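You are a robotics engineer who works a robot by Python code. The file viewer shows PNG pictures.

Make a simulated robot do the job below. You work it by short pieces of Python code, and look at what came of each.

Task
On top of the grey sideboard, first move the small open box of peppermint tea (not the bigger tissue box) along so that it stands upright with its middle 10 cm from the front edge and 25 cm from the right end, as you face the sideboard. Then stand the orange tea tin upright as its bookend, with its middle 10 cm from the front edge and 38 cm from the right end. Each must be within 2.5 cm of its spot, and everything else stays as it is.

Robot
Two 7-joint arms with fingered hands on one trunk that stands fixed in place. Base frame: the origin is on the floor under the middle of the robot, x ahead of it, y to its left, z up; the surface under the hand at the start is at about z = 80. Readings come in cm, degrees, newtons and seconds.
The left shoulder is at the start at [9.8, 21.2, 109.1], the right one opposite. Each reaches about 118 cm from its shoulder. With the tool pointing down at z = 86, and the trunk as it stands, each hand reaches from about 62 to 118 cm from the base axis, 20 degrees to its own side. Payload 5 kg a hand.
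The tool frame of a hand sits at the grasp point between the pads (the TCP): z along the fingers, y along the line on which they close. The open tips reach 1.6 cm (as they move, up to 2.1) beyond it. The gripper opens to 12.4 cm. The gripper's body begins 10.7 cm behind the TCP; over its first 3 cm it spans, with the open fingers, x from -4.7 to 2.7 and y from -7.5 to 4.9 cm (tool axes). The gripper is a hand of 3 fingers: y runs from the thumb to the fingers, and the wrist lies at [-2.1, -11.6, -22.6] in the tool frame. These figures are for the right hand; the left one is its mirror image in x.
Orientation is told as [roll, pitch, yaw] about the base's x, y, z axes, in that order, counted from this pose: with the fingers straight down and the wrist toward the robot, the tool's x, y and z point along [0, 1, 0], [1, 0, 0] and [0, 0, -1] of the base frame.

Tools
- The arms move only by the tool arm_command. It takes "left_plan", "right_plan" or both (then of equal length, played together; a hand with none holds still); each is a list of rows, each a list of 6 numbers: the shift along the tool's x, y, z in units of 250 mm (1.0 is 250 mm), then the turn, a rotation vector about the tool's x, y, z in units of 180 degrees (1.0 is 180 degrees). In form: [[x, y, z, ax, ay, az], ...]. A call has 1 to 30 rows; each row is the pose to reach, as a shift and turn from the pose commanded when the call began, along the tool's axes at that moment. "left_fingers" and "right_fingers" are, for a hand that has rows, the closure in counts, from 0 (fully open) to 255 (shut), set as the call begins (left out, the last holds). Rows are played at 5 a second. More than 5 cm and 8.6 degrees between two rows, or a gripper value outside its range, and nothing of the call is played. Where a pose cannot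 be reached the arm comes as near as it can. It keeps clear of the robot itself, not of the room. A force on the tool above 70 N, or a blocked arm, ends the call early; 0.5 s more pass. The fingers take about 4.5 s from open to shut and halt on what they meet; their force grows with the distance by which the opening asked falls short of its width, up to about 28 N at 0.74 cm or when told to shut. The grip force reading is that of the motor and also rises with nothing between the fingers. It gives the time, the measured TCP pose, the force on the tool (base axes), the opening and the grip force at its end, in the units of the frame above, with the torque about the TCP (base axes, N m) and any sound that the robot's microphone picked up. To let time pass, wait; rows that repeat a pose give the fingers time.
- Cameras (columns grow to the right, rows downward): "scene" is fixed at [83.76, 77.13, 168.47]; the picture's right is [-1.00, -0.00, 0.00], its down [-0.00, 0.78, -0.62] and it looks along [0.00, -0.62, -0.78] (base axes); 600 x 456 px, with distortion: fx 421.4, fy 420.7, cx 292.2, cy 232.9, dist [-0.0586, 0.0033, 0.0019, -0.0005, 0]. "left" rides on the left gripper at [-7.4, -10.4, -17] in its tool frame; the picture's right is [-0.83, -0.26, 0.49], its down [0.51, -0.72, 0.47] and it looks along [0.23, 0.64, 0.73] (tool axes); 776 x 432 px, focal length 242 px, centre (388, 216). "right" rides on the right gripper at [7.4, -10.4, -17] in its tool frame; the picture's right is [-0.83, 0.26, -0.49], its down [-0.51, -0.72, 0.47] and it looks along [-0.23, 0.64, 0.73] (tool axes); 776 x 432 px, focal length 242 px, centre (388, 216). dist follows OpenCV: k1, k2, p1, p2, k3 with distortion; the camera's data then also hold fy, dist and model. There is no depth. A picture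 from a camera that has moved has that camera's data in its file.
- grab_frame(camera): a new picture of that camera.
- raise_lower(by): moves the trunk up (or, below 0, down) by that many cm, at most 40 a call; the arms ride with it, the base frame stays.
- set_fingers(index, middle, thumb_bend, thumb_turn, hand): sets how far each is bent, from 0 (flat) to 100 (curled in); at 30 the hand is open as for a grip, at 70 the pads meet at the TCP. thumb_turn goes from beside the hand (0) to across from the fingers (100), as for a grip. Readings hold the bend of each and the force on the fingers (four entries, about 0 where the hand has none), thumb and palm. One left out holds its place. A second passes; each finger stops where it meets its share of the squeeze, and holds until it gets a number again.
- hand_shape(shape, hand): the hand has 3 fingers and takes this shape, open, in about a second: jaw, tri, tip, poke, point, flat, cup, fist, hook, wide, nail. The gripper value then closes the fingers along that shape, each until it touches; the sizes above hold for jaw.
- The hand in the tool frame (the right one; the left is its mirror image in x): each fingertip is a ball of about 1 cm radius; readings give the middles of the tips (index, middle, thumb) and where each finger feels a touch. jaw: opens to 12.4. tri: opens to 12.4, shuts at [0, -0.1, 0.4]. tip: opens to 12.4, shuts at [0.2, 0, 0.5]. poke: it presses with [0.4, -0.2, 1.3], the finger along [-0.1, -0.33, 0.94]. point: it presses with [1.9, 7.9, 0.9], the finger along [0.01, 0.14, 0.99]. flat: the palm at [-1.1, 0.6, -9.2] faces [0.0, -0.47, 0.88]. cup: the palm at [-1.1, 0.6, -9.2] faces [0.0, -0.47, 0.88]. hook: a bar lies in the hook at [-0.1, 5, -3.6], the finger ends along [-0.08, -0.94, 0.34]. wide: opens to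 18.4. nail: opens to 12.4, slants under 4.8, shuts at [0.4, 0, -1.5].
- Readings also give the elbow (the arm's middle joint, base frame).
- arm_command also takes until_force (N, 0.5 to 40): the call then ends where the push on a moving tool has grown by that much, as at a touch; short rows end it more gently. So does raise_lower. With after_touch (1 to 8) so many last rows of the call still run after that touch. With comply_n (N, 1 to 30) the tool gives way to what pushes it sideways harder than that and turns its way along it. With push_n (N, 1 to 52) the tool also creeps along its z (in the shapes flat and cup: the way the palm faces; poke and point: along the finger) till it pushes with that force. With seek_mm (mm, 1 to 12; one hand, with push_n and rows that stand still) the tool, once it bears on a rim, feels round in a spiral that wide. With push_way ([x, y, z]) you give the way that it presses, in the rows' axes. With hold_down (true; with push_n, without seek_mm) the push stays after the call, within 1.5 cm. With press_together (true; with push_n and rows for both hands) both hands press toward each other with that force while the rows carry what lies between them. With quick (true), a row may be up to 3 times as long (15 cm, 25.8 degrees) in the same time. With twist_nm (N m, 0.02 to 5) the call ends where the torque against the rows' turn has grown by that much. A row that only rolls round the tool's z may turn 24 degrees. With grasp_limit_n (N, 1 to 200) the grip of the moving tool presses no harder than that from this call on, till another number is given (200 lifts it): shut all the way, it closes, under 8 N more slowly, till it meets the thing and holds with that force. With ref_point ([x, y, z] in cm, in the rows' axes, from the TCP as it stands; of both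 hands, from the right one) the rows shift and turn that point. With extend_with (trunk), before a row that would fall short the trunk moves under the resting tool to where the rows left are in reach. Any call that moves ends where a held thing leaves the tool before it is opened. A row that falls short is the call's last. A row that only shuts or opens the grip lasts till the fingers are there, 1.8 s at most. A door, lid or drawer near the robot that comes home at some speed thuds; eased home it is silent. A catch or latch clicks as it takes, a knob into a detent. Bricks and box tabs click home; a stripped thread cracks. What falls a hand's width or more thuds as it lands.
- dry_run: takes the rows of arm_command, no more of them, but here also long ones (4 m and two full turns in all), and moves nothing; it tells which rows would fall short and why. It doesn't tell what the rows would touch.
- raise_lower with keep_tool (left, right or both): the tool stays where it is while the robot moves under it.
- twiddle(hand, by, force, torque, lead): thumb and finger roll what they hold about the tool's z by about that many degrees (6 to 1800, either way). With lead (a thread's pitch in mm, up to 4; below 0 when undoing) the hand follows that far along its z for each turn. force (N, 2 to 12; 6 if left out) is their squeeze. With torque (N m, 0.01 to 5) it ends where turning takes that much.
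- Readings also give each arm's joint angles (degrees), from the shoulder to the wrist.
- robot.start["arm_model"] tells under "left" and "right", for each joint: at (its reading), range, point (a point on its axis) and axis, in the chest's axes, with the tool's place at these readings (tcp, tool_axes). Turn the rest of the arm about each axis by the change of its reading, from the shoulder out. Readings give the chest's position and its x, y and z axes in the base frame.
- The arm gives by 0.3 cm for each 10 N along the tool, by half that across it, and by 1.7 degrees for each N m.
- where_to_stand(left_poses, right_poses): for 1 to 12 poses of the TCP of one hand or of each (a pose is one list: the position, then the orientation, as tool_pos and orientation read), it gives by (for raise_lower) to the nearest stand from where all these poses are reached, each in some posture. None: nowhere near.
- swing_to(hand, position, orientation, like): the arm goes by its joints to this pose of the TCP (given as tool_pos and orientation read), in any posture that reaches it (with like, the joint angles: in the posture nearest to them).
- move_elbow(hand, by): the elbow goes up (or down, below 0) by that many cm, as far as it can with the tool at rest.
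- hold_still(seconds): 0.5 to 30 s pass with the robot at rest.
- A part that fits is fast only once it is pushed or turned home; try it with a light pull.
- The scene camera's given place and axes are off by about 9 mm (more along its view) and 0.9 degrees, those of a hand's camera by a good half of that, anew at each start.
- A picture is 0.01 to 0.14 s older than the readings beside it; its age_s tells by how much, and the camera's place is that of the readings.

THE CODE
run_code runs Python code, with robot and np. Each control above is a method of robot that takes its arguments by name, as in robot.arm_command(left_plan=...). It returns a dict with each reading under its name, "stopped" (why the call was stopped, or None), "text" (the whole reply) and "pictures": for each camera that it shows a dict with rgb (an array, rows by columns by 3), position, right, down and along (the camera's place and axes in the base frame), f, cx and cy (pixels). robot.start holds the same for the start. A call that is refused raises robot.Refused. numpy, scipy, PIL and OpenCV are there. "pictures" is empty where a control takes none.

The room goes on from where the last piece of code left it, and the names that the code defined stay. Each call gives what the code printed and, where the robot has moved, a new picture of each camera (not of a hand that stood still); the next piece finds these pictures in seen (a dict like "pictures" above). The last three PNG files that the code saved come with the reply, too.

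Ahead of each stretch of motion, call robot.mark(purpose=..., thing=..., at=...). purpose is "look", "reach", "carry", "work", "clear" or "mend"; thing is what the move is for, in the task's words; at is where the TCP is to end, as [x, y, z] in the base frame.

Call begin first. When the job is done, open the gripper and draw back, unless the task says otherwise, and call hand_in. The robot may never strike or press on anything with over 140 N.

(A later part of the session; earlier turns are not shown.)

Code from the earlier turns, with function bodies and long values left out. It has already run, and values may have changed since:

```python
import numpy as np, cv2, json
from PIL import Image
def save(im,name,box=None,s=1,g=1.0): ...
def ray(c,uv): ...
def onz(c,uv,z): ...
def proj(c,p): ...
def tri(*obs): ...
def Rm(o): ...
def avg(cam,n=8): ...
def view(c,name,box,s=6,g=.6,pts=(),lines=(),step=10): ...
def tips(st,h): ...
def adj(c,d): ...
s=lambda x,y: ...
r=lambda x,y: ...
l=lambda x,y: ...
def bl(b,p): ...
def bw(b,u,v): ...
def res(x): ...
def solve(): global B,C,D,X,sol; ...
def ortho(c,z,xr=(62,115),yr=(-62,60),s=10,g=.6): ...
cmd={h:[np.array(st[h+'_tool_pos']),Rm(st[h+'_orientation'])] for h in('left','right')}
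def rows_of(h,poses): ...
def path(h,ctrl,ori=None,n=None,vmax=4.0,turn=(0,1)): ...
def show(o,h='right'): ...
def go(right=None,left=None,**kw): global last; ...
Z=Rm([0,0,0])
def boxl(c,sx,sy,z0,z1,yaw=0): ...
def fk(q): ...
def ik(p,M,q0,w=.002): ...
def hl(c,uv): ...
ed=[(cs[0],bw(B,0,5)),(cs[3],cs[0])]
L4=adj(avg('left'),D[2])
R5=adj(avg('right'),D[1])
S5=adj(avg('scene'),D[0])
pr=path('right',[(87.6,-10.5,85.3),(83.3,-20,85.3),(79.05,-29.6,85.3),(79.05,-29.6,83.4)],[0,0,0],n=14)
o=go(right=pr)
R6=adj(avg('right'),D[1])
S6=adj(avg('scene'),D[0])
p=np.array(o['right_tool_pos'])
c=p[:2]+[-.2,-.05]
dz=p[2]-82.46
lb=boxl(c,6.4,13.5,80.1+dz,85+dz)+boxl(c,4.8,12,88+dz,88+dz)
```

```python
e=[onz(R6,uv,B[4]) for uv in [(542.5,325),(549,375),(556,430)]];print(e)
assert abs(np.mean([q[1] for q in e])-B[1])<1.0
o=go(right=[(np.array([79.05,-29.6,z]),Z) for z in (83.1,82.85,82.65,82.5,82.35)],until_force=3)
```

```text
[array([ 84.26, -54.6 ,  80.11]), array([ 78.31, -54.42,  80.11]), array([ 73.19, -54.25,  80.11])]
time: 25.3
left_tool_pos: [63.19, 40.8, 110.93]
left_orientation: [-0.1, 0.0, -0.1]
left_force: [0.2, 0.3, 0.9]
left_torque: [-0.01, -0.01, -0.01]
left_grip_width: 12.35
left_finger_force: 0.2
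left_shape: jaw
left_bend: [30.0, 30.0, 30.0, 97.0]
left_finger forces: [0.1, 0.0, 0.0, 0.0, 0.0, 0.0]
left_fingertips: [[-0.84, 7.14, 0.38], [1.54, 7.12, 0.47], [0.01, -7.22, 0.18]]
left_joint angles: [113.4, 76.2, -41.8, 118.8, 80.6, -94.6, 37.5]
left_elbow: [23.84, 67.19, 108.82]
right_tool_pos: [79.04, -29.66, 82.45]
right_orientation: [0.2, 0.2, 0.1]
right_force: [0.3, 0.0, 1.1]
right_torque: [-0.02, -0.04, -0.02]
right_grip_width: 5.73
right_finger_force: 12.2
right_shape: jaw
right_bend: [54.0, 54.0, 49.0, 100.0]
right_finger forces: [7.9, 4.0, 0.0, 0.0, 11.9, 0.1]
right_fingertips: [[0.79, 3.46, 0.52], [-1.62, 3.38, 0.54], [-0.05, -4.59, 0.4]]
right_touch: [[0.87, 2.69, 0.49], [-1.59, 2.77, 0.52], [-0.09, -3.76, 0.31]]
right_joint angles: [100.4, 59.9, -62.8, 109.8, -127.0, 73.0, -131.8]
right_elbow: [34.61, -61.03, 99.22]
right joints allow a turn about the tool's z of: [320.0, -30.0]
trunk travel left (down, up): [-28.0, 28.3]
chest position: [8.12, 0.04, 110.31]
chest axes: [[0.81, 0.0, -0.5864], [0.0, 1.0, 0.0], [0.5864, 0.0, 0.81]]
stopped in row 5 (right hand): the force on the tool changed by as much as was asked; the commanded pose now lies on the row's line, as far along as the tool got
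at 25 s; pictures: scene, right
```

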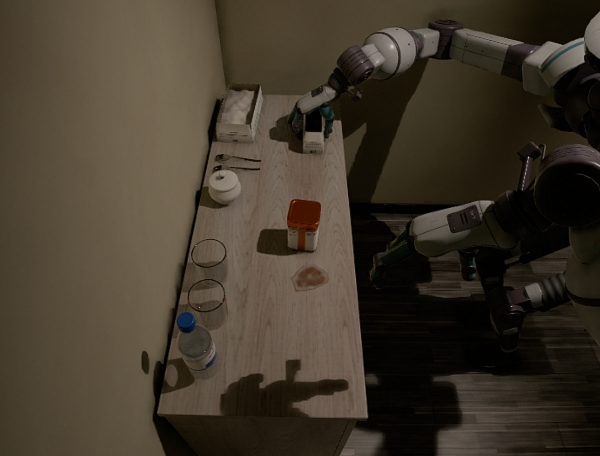

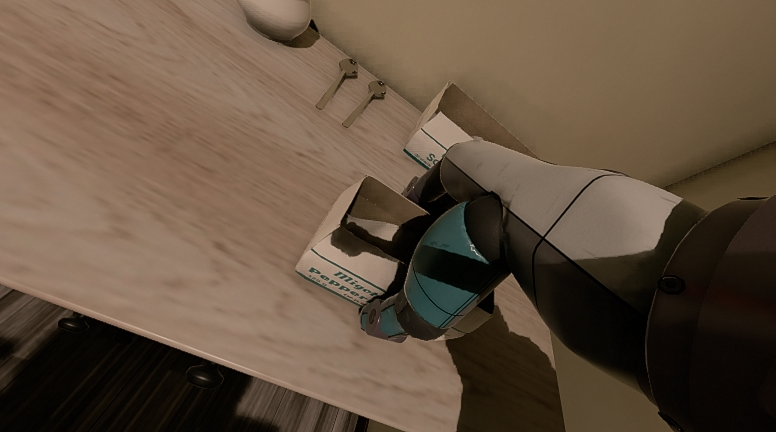

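```python
cmd['right']=[np.array([79.05,-29.6,82.45]),Z]
robot.mark(purpose='clear',thing='small open box of peppermint tea',at=[79.0,-29.6,91])
o=robot.arm_command(right_plan=[[0]*6],right_fingers=80);print(o['stopped'],o['right_grip_width'],o['right_finger forces'])
assert o['right_grip_width']>7.8
robot.mark(purpose='reach',thing='orange tea tin',at=[81.7,11.2,87.7])
pr=path('right',[(79.0,-29.6,89),(79.0,-29.6,96),(80.3,-9,99),(81.7,11.2,99),(81.7,11.2,95)],[0,0,-8],vmax=4.2,turn=(.25,.9))
print(np.array([p for p,M in pr]))
o=go(right=pr,right_fingers=45)
R7=adj(avg('right'),D[1]);S7=adj(avg('scene'),D[0]);L7=adj(avg('left'),D[2])
lt=boxl((81.5,11.1),7.4,7.4,80.1,91.4,-8)
view(R7,'a.png',(260,150,520,400),4,.5,tips(o,'right'),lt)
Image.fromarray(np.hstack([ortho(c,91.4,(73,90),(3,20),26) for c in (S6,R7,L4)])).save('b.png')
Image.fromarray(np.vstack([ortho(S7,z,(65,90),(-58,-10),22) for z in (B[4],88)])).save('c.png')
```

```text
None 8.6 [0.0, 0.0, 0.0, 0.0, 0.1, 0.0]
[[ 79.05 -29.6   82.91]
 [ 79.04 -29.6   84.27]
 [ 79.02 -29.6   86.52]
 [ 79.01 -29.6   89.68]
 [ 79.02 -29.33  93.58]
 [ 79.22 -26.12  95.89]
 [ 79.47 -22.23  96.99]
 [ 79.72 -18.24  97.65]
 [ 79.97 -14.23  98.15]
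 [ 80.24 -10.21  98.53]
 [ 80.5   -6.18  98.81]
 [ 80.78  -2.14  98.96]
 [ 81.06   1.9   98.99]
 [ 81.33   5.81  98.71]
 [ 81.54   8.83  97.93]
 [ 81.66  10.64  96.66]
 [ 81.7   11.17  95.44]
 [ 81.7   11.2   95.  ]]
time: 30.9
left_tool_pos: [63.18, 40.79, 110.96]
left_orientation: [-0.1, 0.0, -0.1]
left_force: [-0.2, 0.3, -0.1]
left_torque: [-0.01, 0.01, -0.02]
left_grip_width: 12.35
left_finger_force: 0.1
left_shape: jaw
left_bend: [30.0, 30.0, 30.0, 97.0]
left_finger forces: [0.1, 0.0, 0.1, 0.1, 0.0, 0.1]
left_fingertips: [[-0.84, 7.14, 0.38], [1.54, 7.12, 0.47], [0.01, -7.22, 0.18]]
left_joint angles: [113.5, 76.2, -41.7, 118.8, 80.6, -94.7, 37.5]
left_elbow: [23.86, 67.2, 108.71]
right_tool_pos: [81.78, 11.22, 95.06]
right_orientation: [0.0, -0.1, -7.9]
right_force: [-0.3, 0.4, -0.5]
right_torque: [-0.02, -0.03, 0.06]
right_grip_width: 10.3
right_finger_force: 0.0
right_shape: jaw
right_bend: [37.0, 37.0, 37.0, 98.0]
right_finger forces: [0.0, 0.0, 0.1, 0.0, 0.0, 0.0]
right_fingertips: [[0.84, 6.01, 0.44], [-1.52, 6.07, 0.51], [-0.01, -6.15, 0.4]]
right_joint angles: [121.4, 14.8, -74.0, 92.9, -131.1, 98.9, -103.1]
right_elbow: [56.96, -30.09, 106.37]
right joints allow a turn about the tool's z of: [130.0, -60.0]
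trunk travel left (down, up): [-28.0, 28.3]
chest position: [8.13, 0.03, 110.26]
chest axes: [[0.8098, 0.0002, -0.5868], [-0.0001, 1.0, 0.0001], [0.5868, 0.0, 0.8098]]
at 31 s; pictures: scene, right, a.png, b.png, c.png
```

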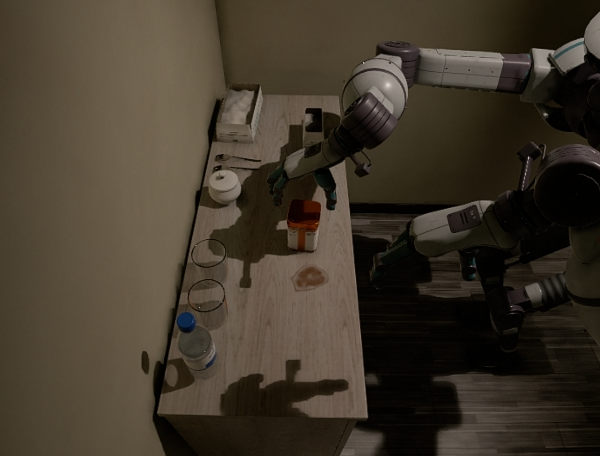

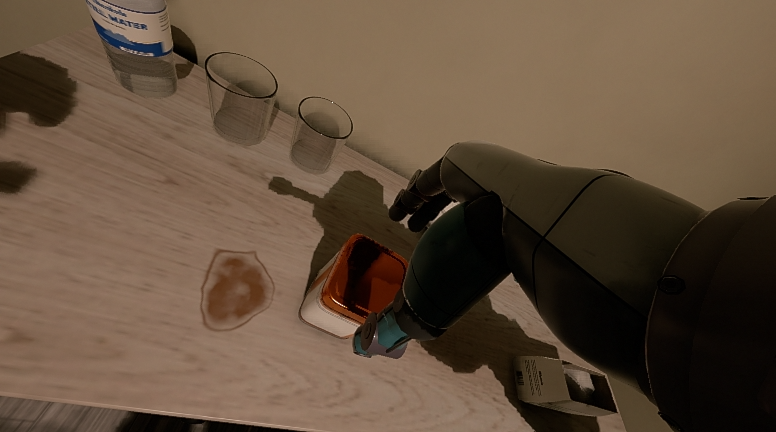

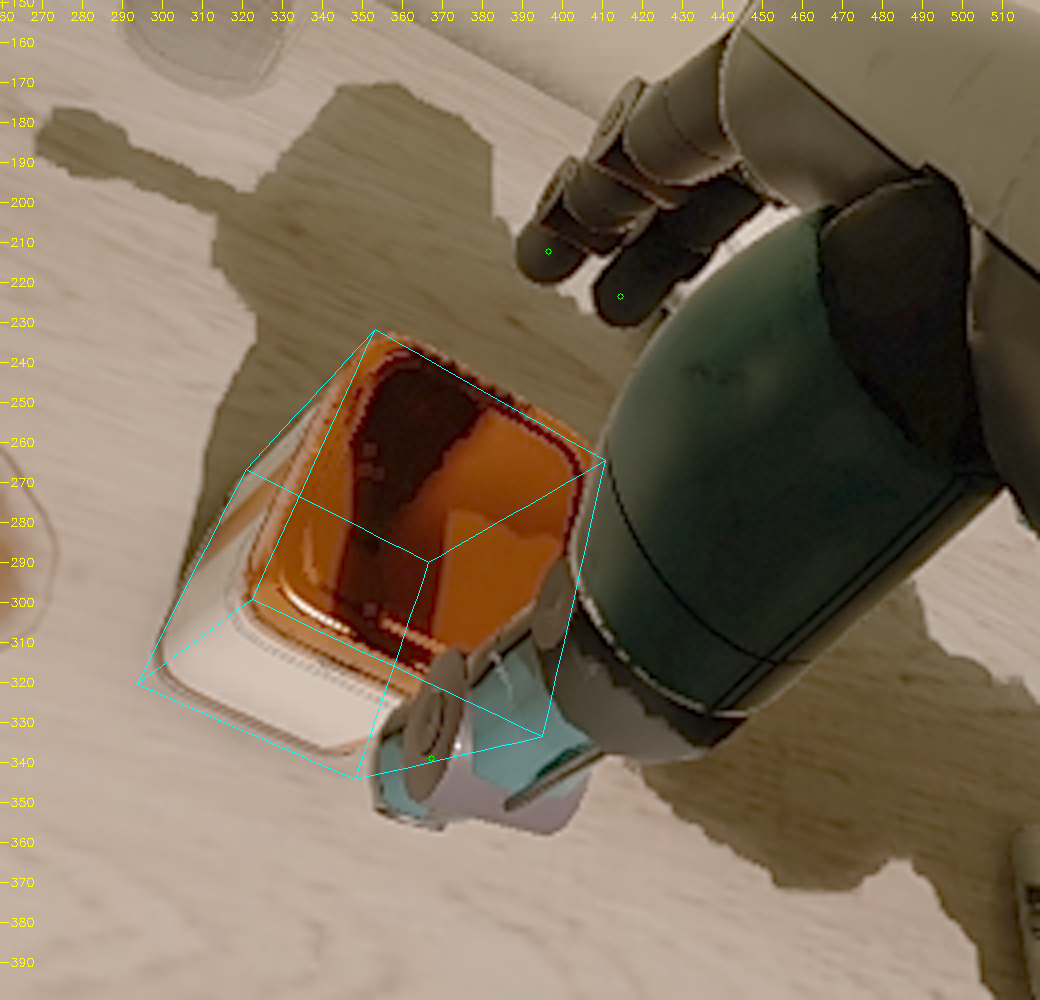

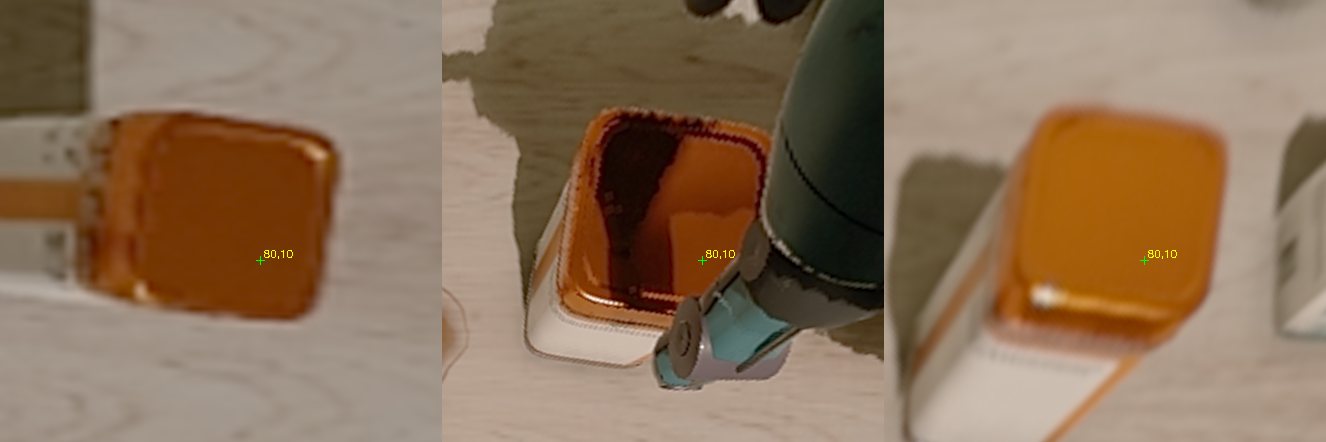

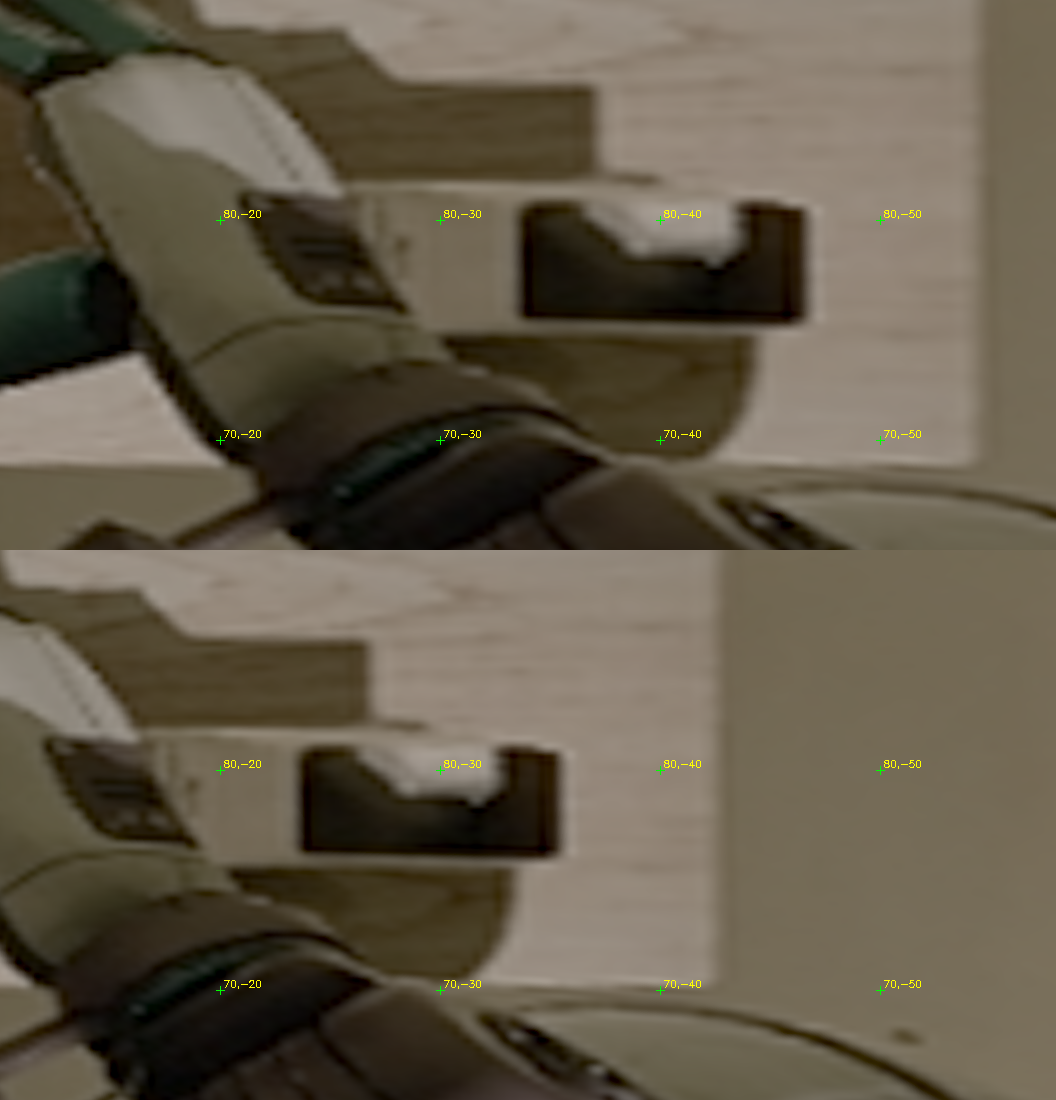

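```python
robot.mark(purpose='reach',thing='orange tea tin',at=[81.9,11.2,87.6])
o=go(right=path('right',[(81.9,11.2,87.6)],[0,0,-8.3],n=6))
assert not o['stopped'] and max(o['right_finger forces'])<1
o=go(right=[tuple(cmd['right'])],right_fingers=255,grasp_limit_n=18)
R8=adj(avg('right'),D[1]);S8=adj(avg('scene'),D[0]);L8=adj(avg('left'),D[2])
view(S8,'a.png',(255,150,365,260),8,.45,tips(o,'right'))
view(L8,'b.png',(500,40,650,200),6,.5,tips(o,'right'));
```

```text
time: 32.6
left_tool_pos: [63.19, 40.8, 110.94]
left_orientation: [-0.1, 0.0, -0.1]
left_force: [-0.4, 0.1, -0.6]
left_torque: [0.0, 0.03, -0.04]
left_grip_width: 12.35
left_finger_force: 0.1
left_shape: jaw
left_bend: [30.0, 30.0, 30.0, 97.0]
left_finger forces: [0.2, 0.0, 0.0, 0.0, 0.1, 0.0]
left_fingertips: [[-0.84, 7.14, 0.38], [1.54, 7.12, 0.47], [0.01, -7.22, 0.18]]
left_joint angles: [113.4, 76.2, -41.8, 118.8, 80.6, -94.6, 37.6]
left_elbow: [23.7, 67.15, 108.77]
right_tool_pos: [82.04, 11.2, 87.75]
right_orientation: [0.0, -0.1, -8.5]
right_force: [1.1, 0.6, -1.2]
right_torque: [0.0, 0.04, -0.03]
right_grip_width: 10.3
right_finger_force: 0.0
right_shape: jaw
right_bend: [37.0, 37.0, 37.0, 98.0]
right_finger forces: [0.0, 0.0, 0.1, 0.0, 0.0, 0.0]
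right_fingertips: [[0.84, 6.01, 0.44], [-1.52, 6.07, 0.51], [-0.01, -6.15, 0.4]]
right_joint angles: [116.6, 15.5, -77.0, 93.3, -135.5, 95.5, -100.9]
right_elbow: [56.31, -30.68, 102.36]
right joints allow a turn about the tool's z of: [290.0, -60.0]
trunk travel left (down, up): [-28.0, 28.3]
chest position: [8.12, 0.04, 110.34]
chest axes: [[0.8101, 0.0, -0.5863], [0.0, 1.0, 0.0], [0.5863, 0.0, 0.8101]]
time: 35.5
left_tool_pos: [63.2, 40.8, 110.94]
left_orientation: [-0.1, 0.0, -0.1]
left_force: [0.5, -0.3, -0.3]
left_mean force: [-0.03, -0.06, 0.05]
left_torque: [-0.01, -0.02, 0.01]
left_grip_width: 12.35
left_finger_force: 0.1
left_shape: jaw
left_bend: [30.0, 30.0, 30.0, 97.0]
left_finger forces: [0.0, 0.1, 0.0, 0.1, 0.1, 0.0]
left_fingertips: [[-0.84, 7.14, 0.38], [1.54, 7.12, 0.47], [0.01, -7.22, 0.18]]
left_joint angles: [113.4, 76.2, -41.8, 118.8, 80.6, -94.6, 37.5]
left_elbow: [23.7, 67.15, 108.77]
right_tool_pos: [82.05, 11.24, 87.76]
right_orientation: [-0.1, -0.2, -8.5]
right_force: [1.8, -0.1, -0.3]
right_mean force: [-0.05, -0.01, -0.15]
right_torque: [-0.04, -0.2, -0.01]
right_grip_width: 6.69
right_finger_force: 18.1
right_shape: jaw
right_bend: [51.0, 50.0, 46.0, 99.0]
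right_finger forces: [12.1, 7.7, 0.1, 0.0, 19.2, 0.0]
right_fingertips: [[0.92, 3.82, 0.43], [-1.64, 3.99, 0.49], [-0.07, -4.88, 0.45]]
right_touch: [[0.79, 3.25, 0.56], [-1.53, 3.27, 0.53], [0.04, -4.12, 0.3]]
right_joint angles: [116.7, 15.4, -77.1, 93.4, -135.7, 95.5, -100.8]
right_elbow: [56.37, -30.43, 102.27]
right joints allow a turn about the tool's z of: [290.0, -60.0]
trunk travel left (down, up): [-28.0, 28.3]
chest position: [8.13, 0.04, 110.33]
chest axes: [[0.8101, 0.0, -0.5863], [0.0, 1.0, 0.0], [0.5863, 0.0, 0.8101]]
at 36 s; pictures: scene, right, a.png, b.png
```

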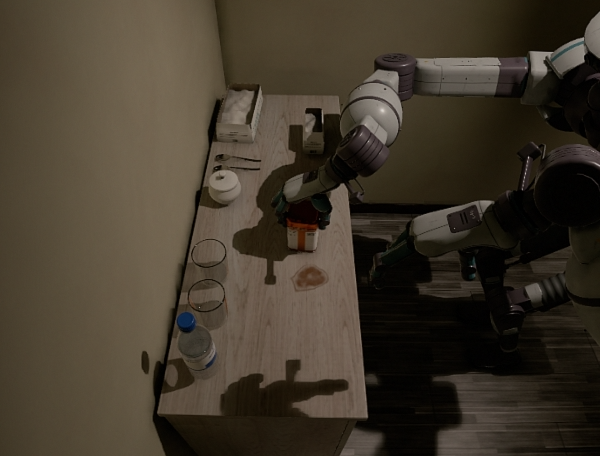

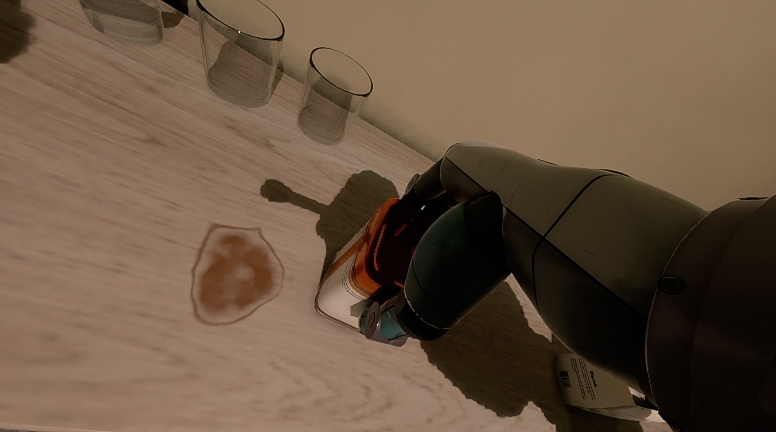

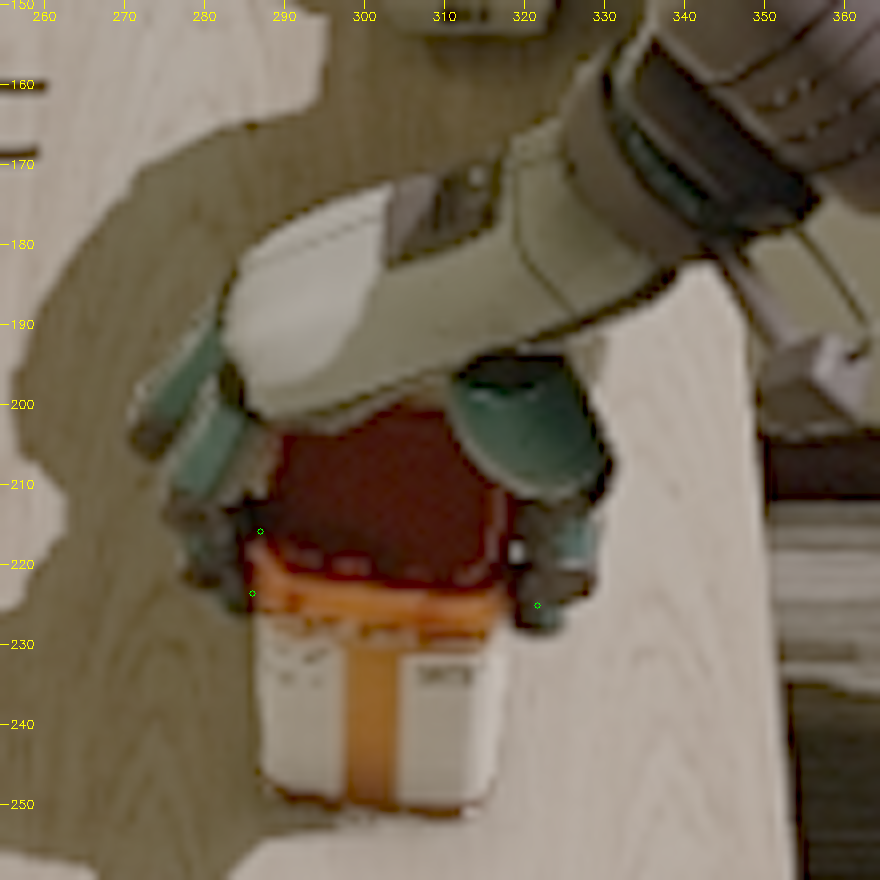

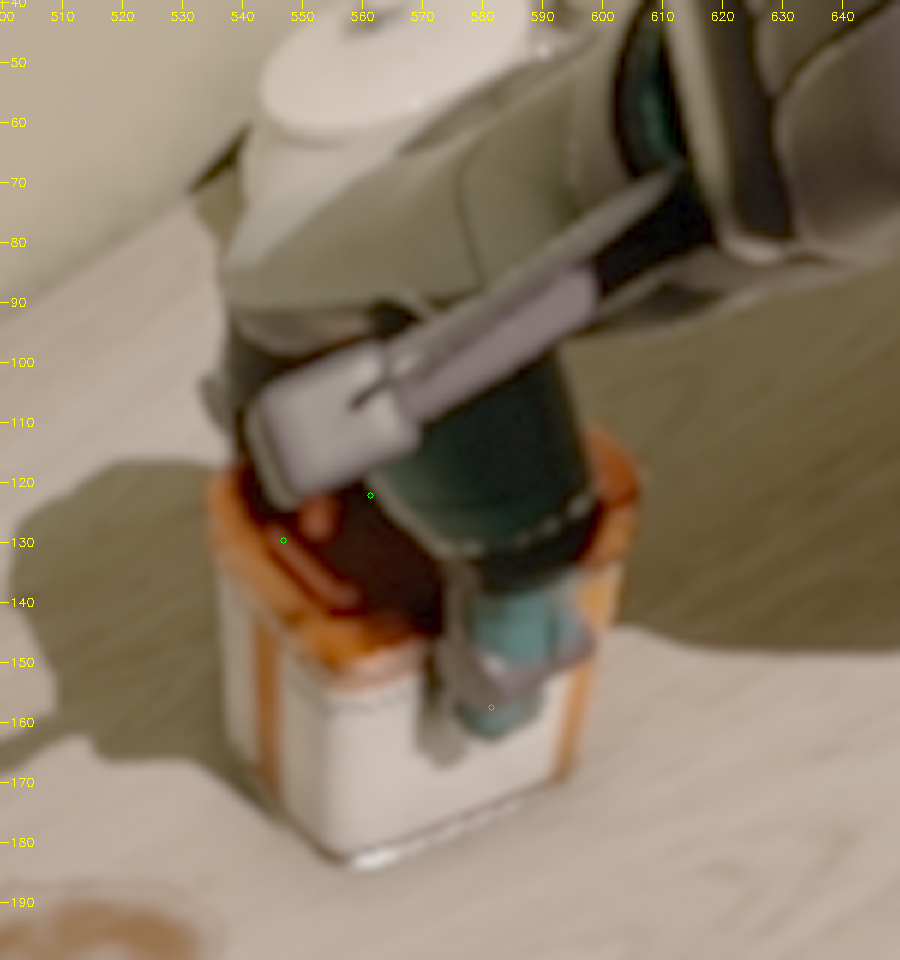

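```python
robot.mark(purpose='carry',thing='orange tea tin',at=[79.15,-16.4,87.7])
pr=path('right',[(81.9,11.1,90.8),(80.5,-2.6,90.8),(79.15,-16.4,90.8),(79.15,-16.4,88.7)],[0,0,0],n=16,turn=(.1,.85))
o=go(right=pr)
R9=adj(avg('right'),D[1]);S9=adj(avg('scene'),D[0]);L9=adj(avg('left'),D[2])
dz=o['right_tool_pos'][2]-87.76
lt=boxl((78.85,-16.6),7.4,7.4,80.1+dz,91.4+dz,0)
view(S9,'a.png',(265,85,375,195),8,.45,[],lt+ed)
view(R9,'b.png',(250,150,600,432),4,.5,[],lt+ed[:1]);
```

```text
time: 39.2
left_tool_pos: [63.23, 40.79, 110.92]
left_orientation: [-0.1, 0.0, -0.1]
left_force: [0.5, -0.2, 0.4]
left_torque: [-0.02, -0.02, 0.0]
left_grip_width: 12.35
left_finger_force: 0.0
left_shape: jaw
left_bend: [30.0, 30.0, 30.0, 97.0]
left_finger forces: [0.0, 0.1, 0.1, 0.1, 0.1, 0.0]
left_fingertips: [[-0.84, 7.14, 0.38], [1.54, 7.12, 0.47], [0.01, -7.22, 0.18]]
left_joint angles: [113.3, 76.2, -41.8, 118.8, 80.6, -94.6, 37.6]
left_elbow: [23.7, 67.15, 108.77]
right_tool_pos: [79.23, -16.49, 88.64]
right_orientation: [0.1, -0.1, -0.1]
right_force: [0.0, -0.3, -4.5]
right_torque: [0.05, 0.0, 0.04]
right_grip_width: 6.48
right_finger_force: 17.7
right_shape: jaw
right_bend: [51.0, 51.0, 48.0, 100.0]
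right_finger forces: [11.4, 8.0, 0.0, 0.0, 19.3, 0.1]
right_fingertips: [[0.88, 3.79, 0.58], [-1.52, 3.88, 0.47], [-0.13, -4.93, 0.3]]
right_touch: [[1.01, 3.2, 0.47], [-1.42, 3.2, 0.46], [-0.13, -4.14, 0.28]]
right_joint angles: [112.6, 48.5, -70.7, 111.5, -127.0, 83.0, -120.3]
right_elbow: [43.33, -54.87, 102.56]
right joints allow a turn about the tool's z of: [310.0, -40.0]
trunk travel left (down, up): [-28.0, 28.3]
chest position: [8.22, -0.06, 110.38]
chest axes: [[0.8101, 0.0, -0.5863], [0.0001, 1.0, 0.0], [0.5863, -0.0001, 0.8101]]
at 39 s; pictures: scene, right, a.png, b.png
```

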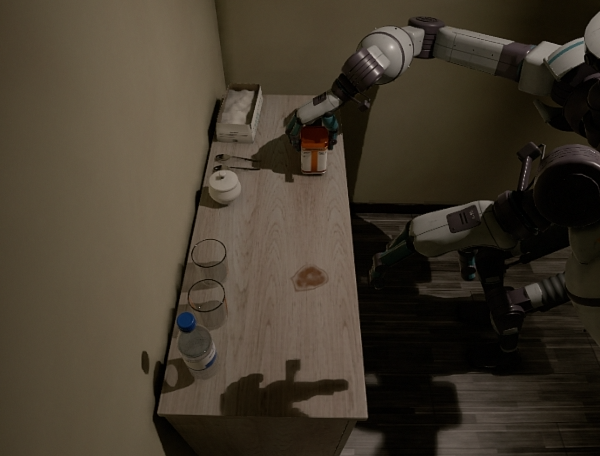

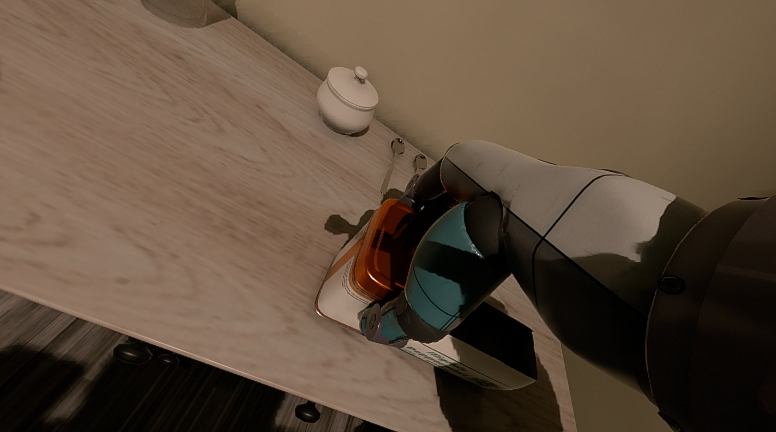

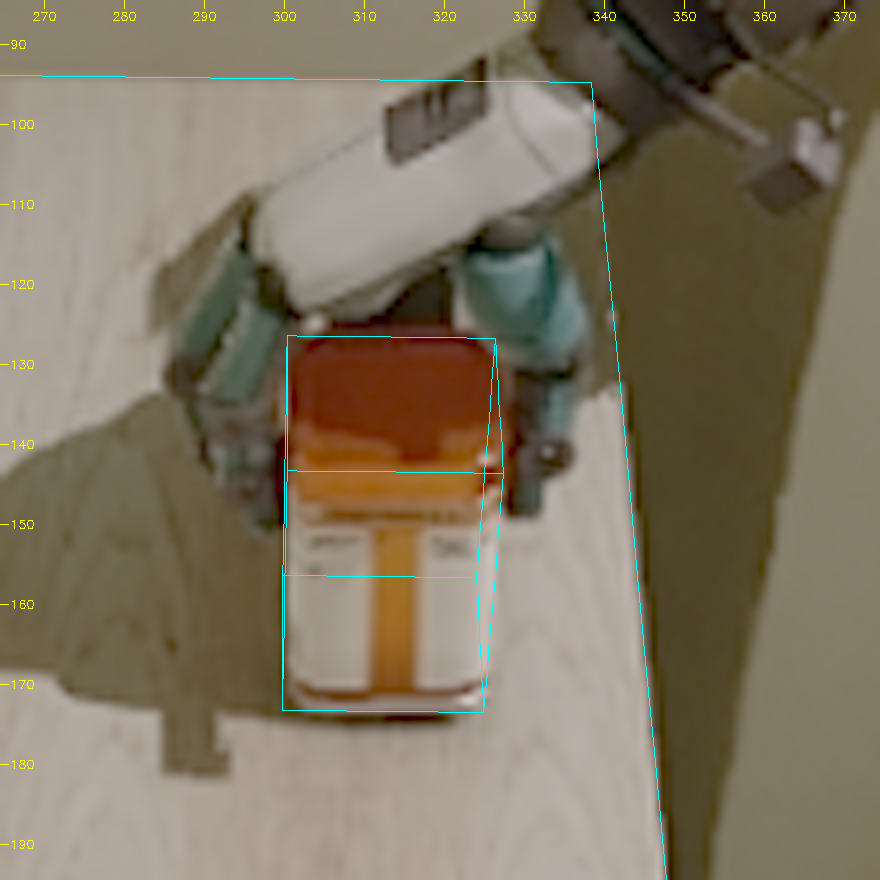

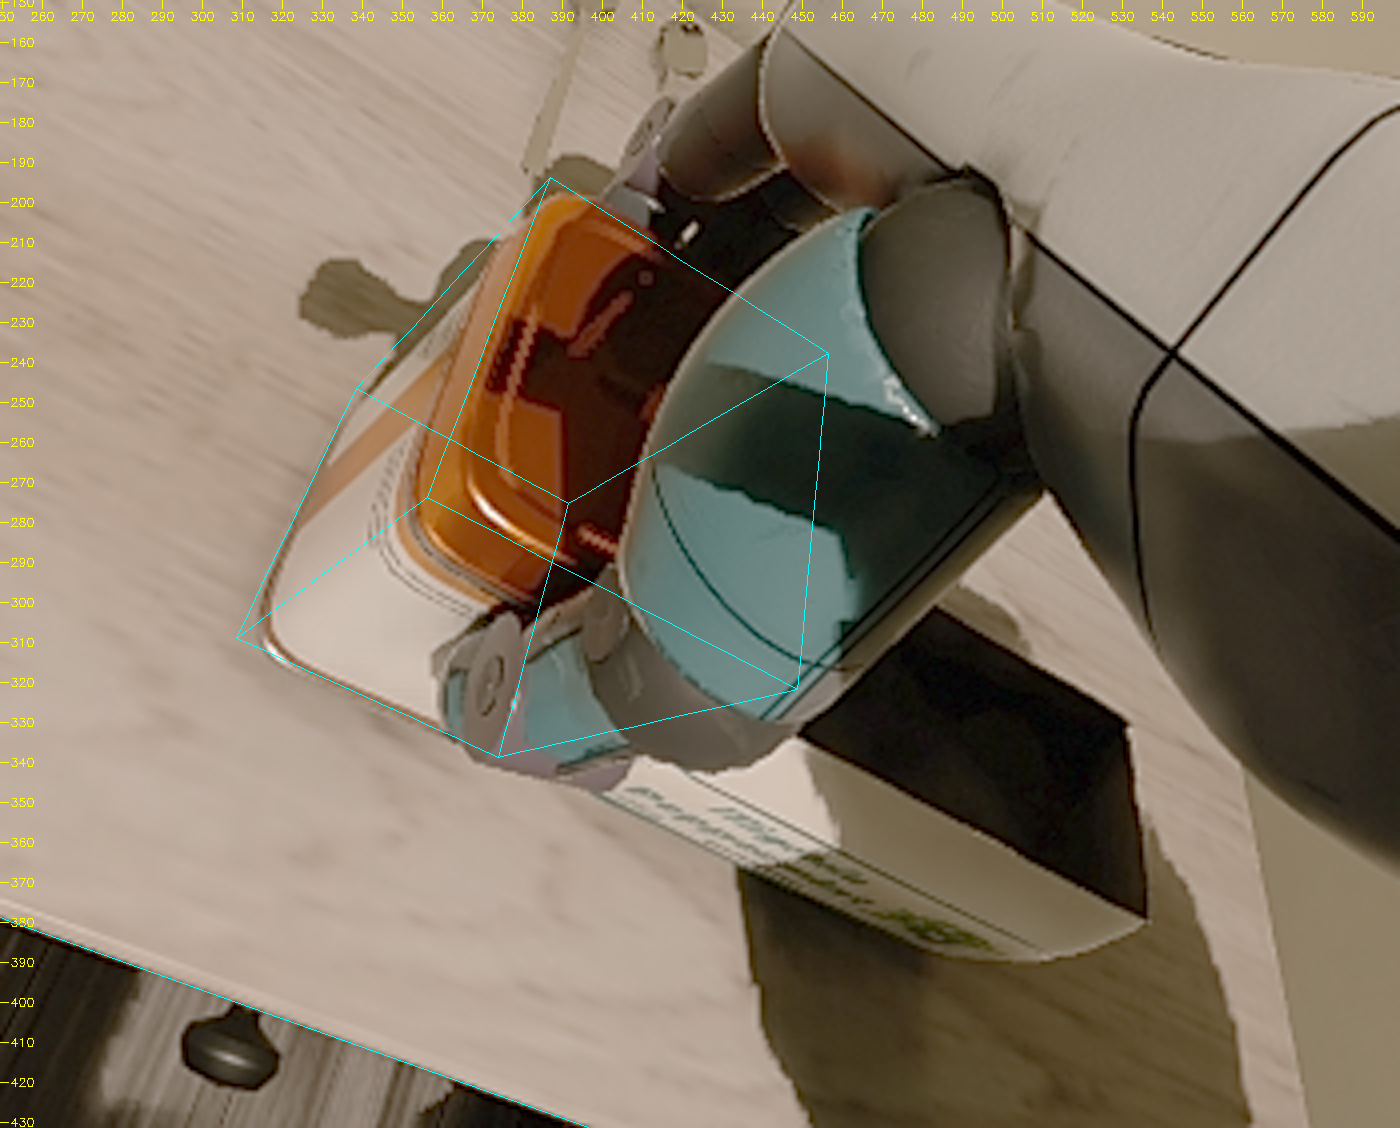

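```python
o=go(right=[(np.array([79.15,-16.35,z]),Z) for z in (88.4,88.1,87.9,87.7,87.55,87.4)],until_force=4.5)
```

```text
time: 41.2
left_tool_pos: [63.21, 40.79, 110.93]
left_orientation: [-0.1, 0.0, -0.1]
left_force: [-0.4, -0.7, -0.5]
left_torque: [-0.03, 0.0, 0.0]
left_grip_width: 12.35
left_finger_force: 0.1
left_shape: jaw
left_bend: [30.0, 30.0, 30.0, 97.0]
left_finger forces: [0.0, 0.0, 0.1, 0.0, 0.0, 0.0]
left_fingertips: [[-0.84, 7.14, 0.38], [1.54, 7.12, 0.47], [0.01, -7.22, 0.18]]
left_joint angles: [113.3, 76.2, -41.8, 118.8, 80.6, -94.6, 37.6]
left_elbow: [23.83, 67.26, 108.48]
right_tool_pos: [79.12, -16.4, 87.7]
right_orientation: [0.0, -0.1, -0.1]
right_force: [-0.5, -0.3, -1.5]
right_torque: [0.01, -0.04, 0.04]
right_grip_width: 6.49
right_finger_force: 18.0
right_shape: jaw
right_bend: [51.0, 51.0, 48.0, 99.0]
right_finger forces: [11.5, 7.8, 0.0, 0.1, 19.7, 0.0]
right_fingertips: [[0.88, 3.79, 0.58], [-1.52, 3.88, 0.47], [-0.01, -5.02, 0.31]]
right_touch: [[0.85, 3.18, 0.46], [-1.49, 3.19, 0.53], [-0.02, -4.18, 0.26]]
right_joint angles: [111.9, 48.4, -71.1, 111.5, -127.9, 82.4, -120.0]
right_elbow: [43.47, -54.92, 101.99]
right joints allow a turn about the tool's z of: [310.0, -40.0]
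trunk travel left (down, up): [-28.1, 28.3]
chest position: [8.2, -0.05, 110.38]
chest axes: [[0.8102, 0.0, -0.5862], [0.0, 1.0, 0.0], [0.5862, 0.0, 0.8102]]
stopped in row 6 (right hand): the force on the tool changed by as much as was asked; the commanded pose now lies on the row's line, as far along as the tool got
at 41 s; pictures: scene, right
```

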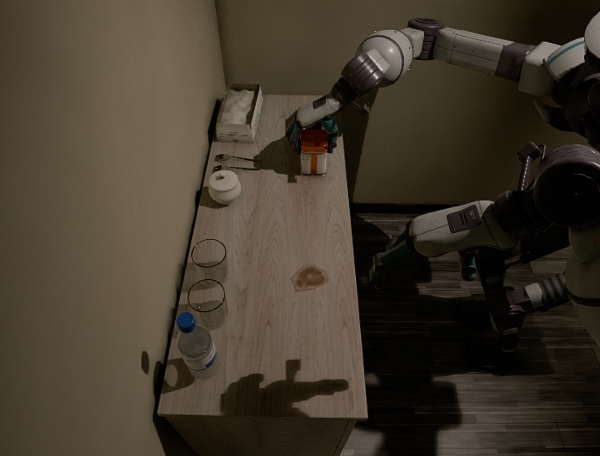

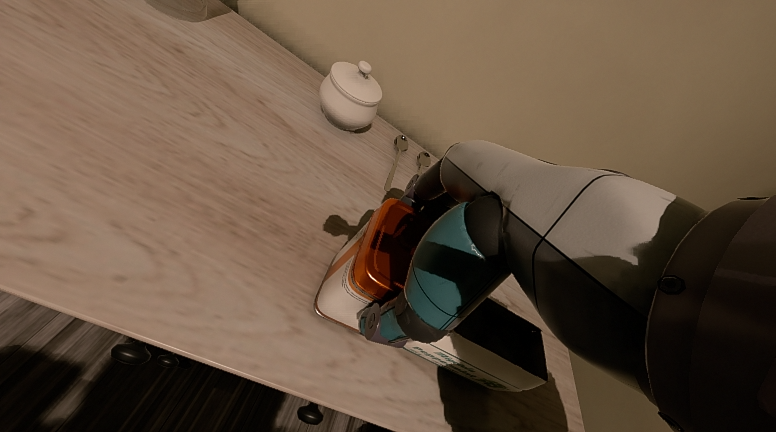

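```python
cmd['right']=[np.array([79.15,-16.37,87.7]),Z]
robot.mark(purpose='clear',thing='orange tea tin',at=[71,-18,109])
o=robot.arm_command(right_plan=[[0]*6],right_fingers=55);print(o['stopped'],o['right_grip_width'],o['right_finger forces'])
assert o['right_grip_width']>8.8
o=go(right=path('right',[(79.1,-16.4,96),(79.1,-16.4,104),(71,-18,109)],n=11),right_fingers=0)
RA=adj(avg('right'),D[1]);SA=adj(avg('scene'),D[0]);LA=adj(avg('left'),D[2])
tb=bw(B,10,-54.5+25);tt=bw(B,10,-54.5+38)
ll=boxl(tt[:2],7.4,7.4,80.1,91.4)+boxl(tb[:2],6.4,13.5,80.1,85)+boxl(tb[:2],4.8,12,88,88)
view(RA,'a.png',(230,170,520,432),4,.5,[],ll+ed[:1])
Image.fromarray(np.vstack([ortho(SA,z,(65,90),(-58,-5),18) for z in (B[4],88,91.4)])).save('b.png')
Image.fromarray(np.hstack([view(c,None,(150,70,370,420),3,.5,step=50) for c in (C['S'],SA)])).save('c.png')
```

```text
None 9.95 [0.1, 0.0, 0.1, 0.0, 0.1, 0.0]
time: 45.6
left_tool_pos: [63.21, 40.79, 110.93]
left_orientation: [-0.1, 0.0, -0.1]
left_force: [0.0, -0.7, 0.5]
left_torque: [-0.02, -0.05, 0.01]
left_grip_width: 12.35
left_finger_force: 0.0
left_shape: jaw
left_bend: [30.0, 30.0, 30.0, 97.0]
left_finger forces: [0.0, 0.1, 0.0, 0.0, 0.0, 0.0]
left_fingertips: [[-0.84, 7.14, 0.38], [1.54, 7.12, 0.47], [0.01, -7.22, 0.18]]
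left_joint angles: [113.3, 76.2, -41.7, 118.8, 80.6, -94.6, 37.6]
left_elbow: [23.72, 67.2, 108.79]
right_tool_pos: [71.04, -18.09, 109.06]
right_orientation: [0.1, -0.1, -0.1]
right_force: [0.5, -0.2, -0.3]
right_torque: [0.02, 0.02, 0.02]
right_grip_width: 11.72
right_finger_force: 0.1
right_shape: jaw
right_bend: [31.0, 30.0, 34.0, 97.0]
right_finger forces: [0.0, 0.0, 0.1, 0.0, 0.1, 0.0]
right_fingertips: [[0.89, 6.99, 0.42], [-1.55, 7.09, 0.51], [-0.04, -7.12, 0.14]]
right_joint angles: [126.5, 50.2, -60.9, 116.9, -110.4, 99.6, -120.8]
right_elbow: [42.71, -55.69, 111.4]
right joints allow a turn about the tool's z of: [300.0, -40.0]
trunk travel left (down, up): [-28.1, 28.3]
chest position: [8.2, -0.05, 110.38]
chest axes: [[0.8102, 0.0, -0.5862], [0.0, 1.0, 0.0], [0.5862, 0.0, 0.8102]]
at 47 s; pictures: scene, right, a.png, b.png, c.png
```

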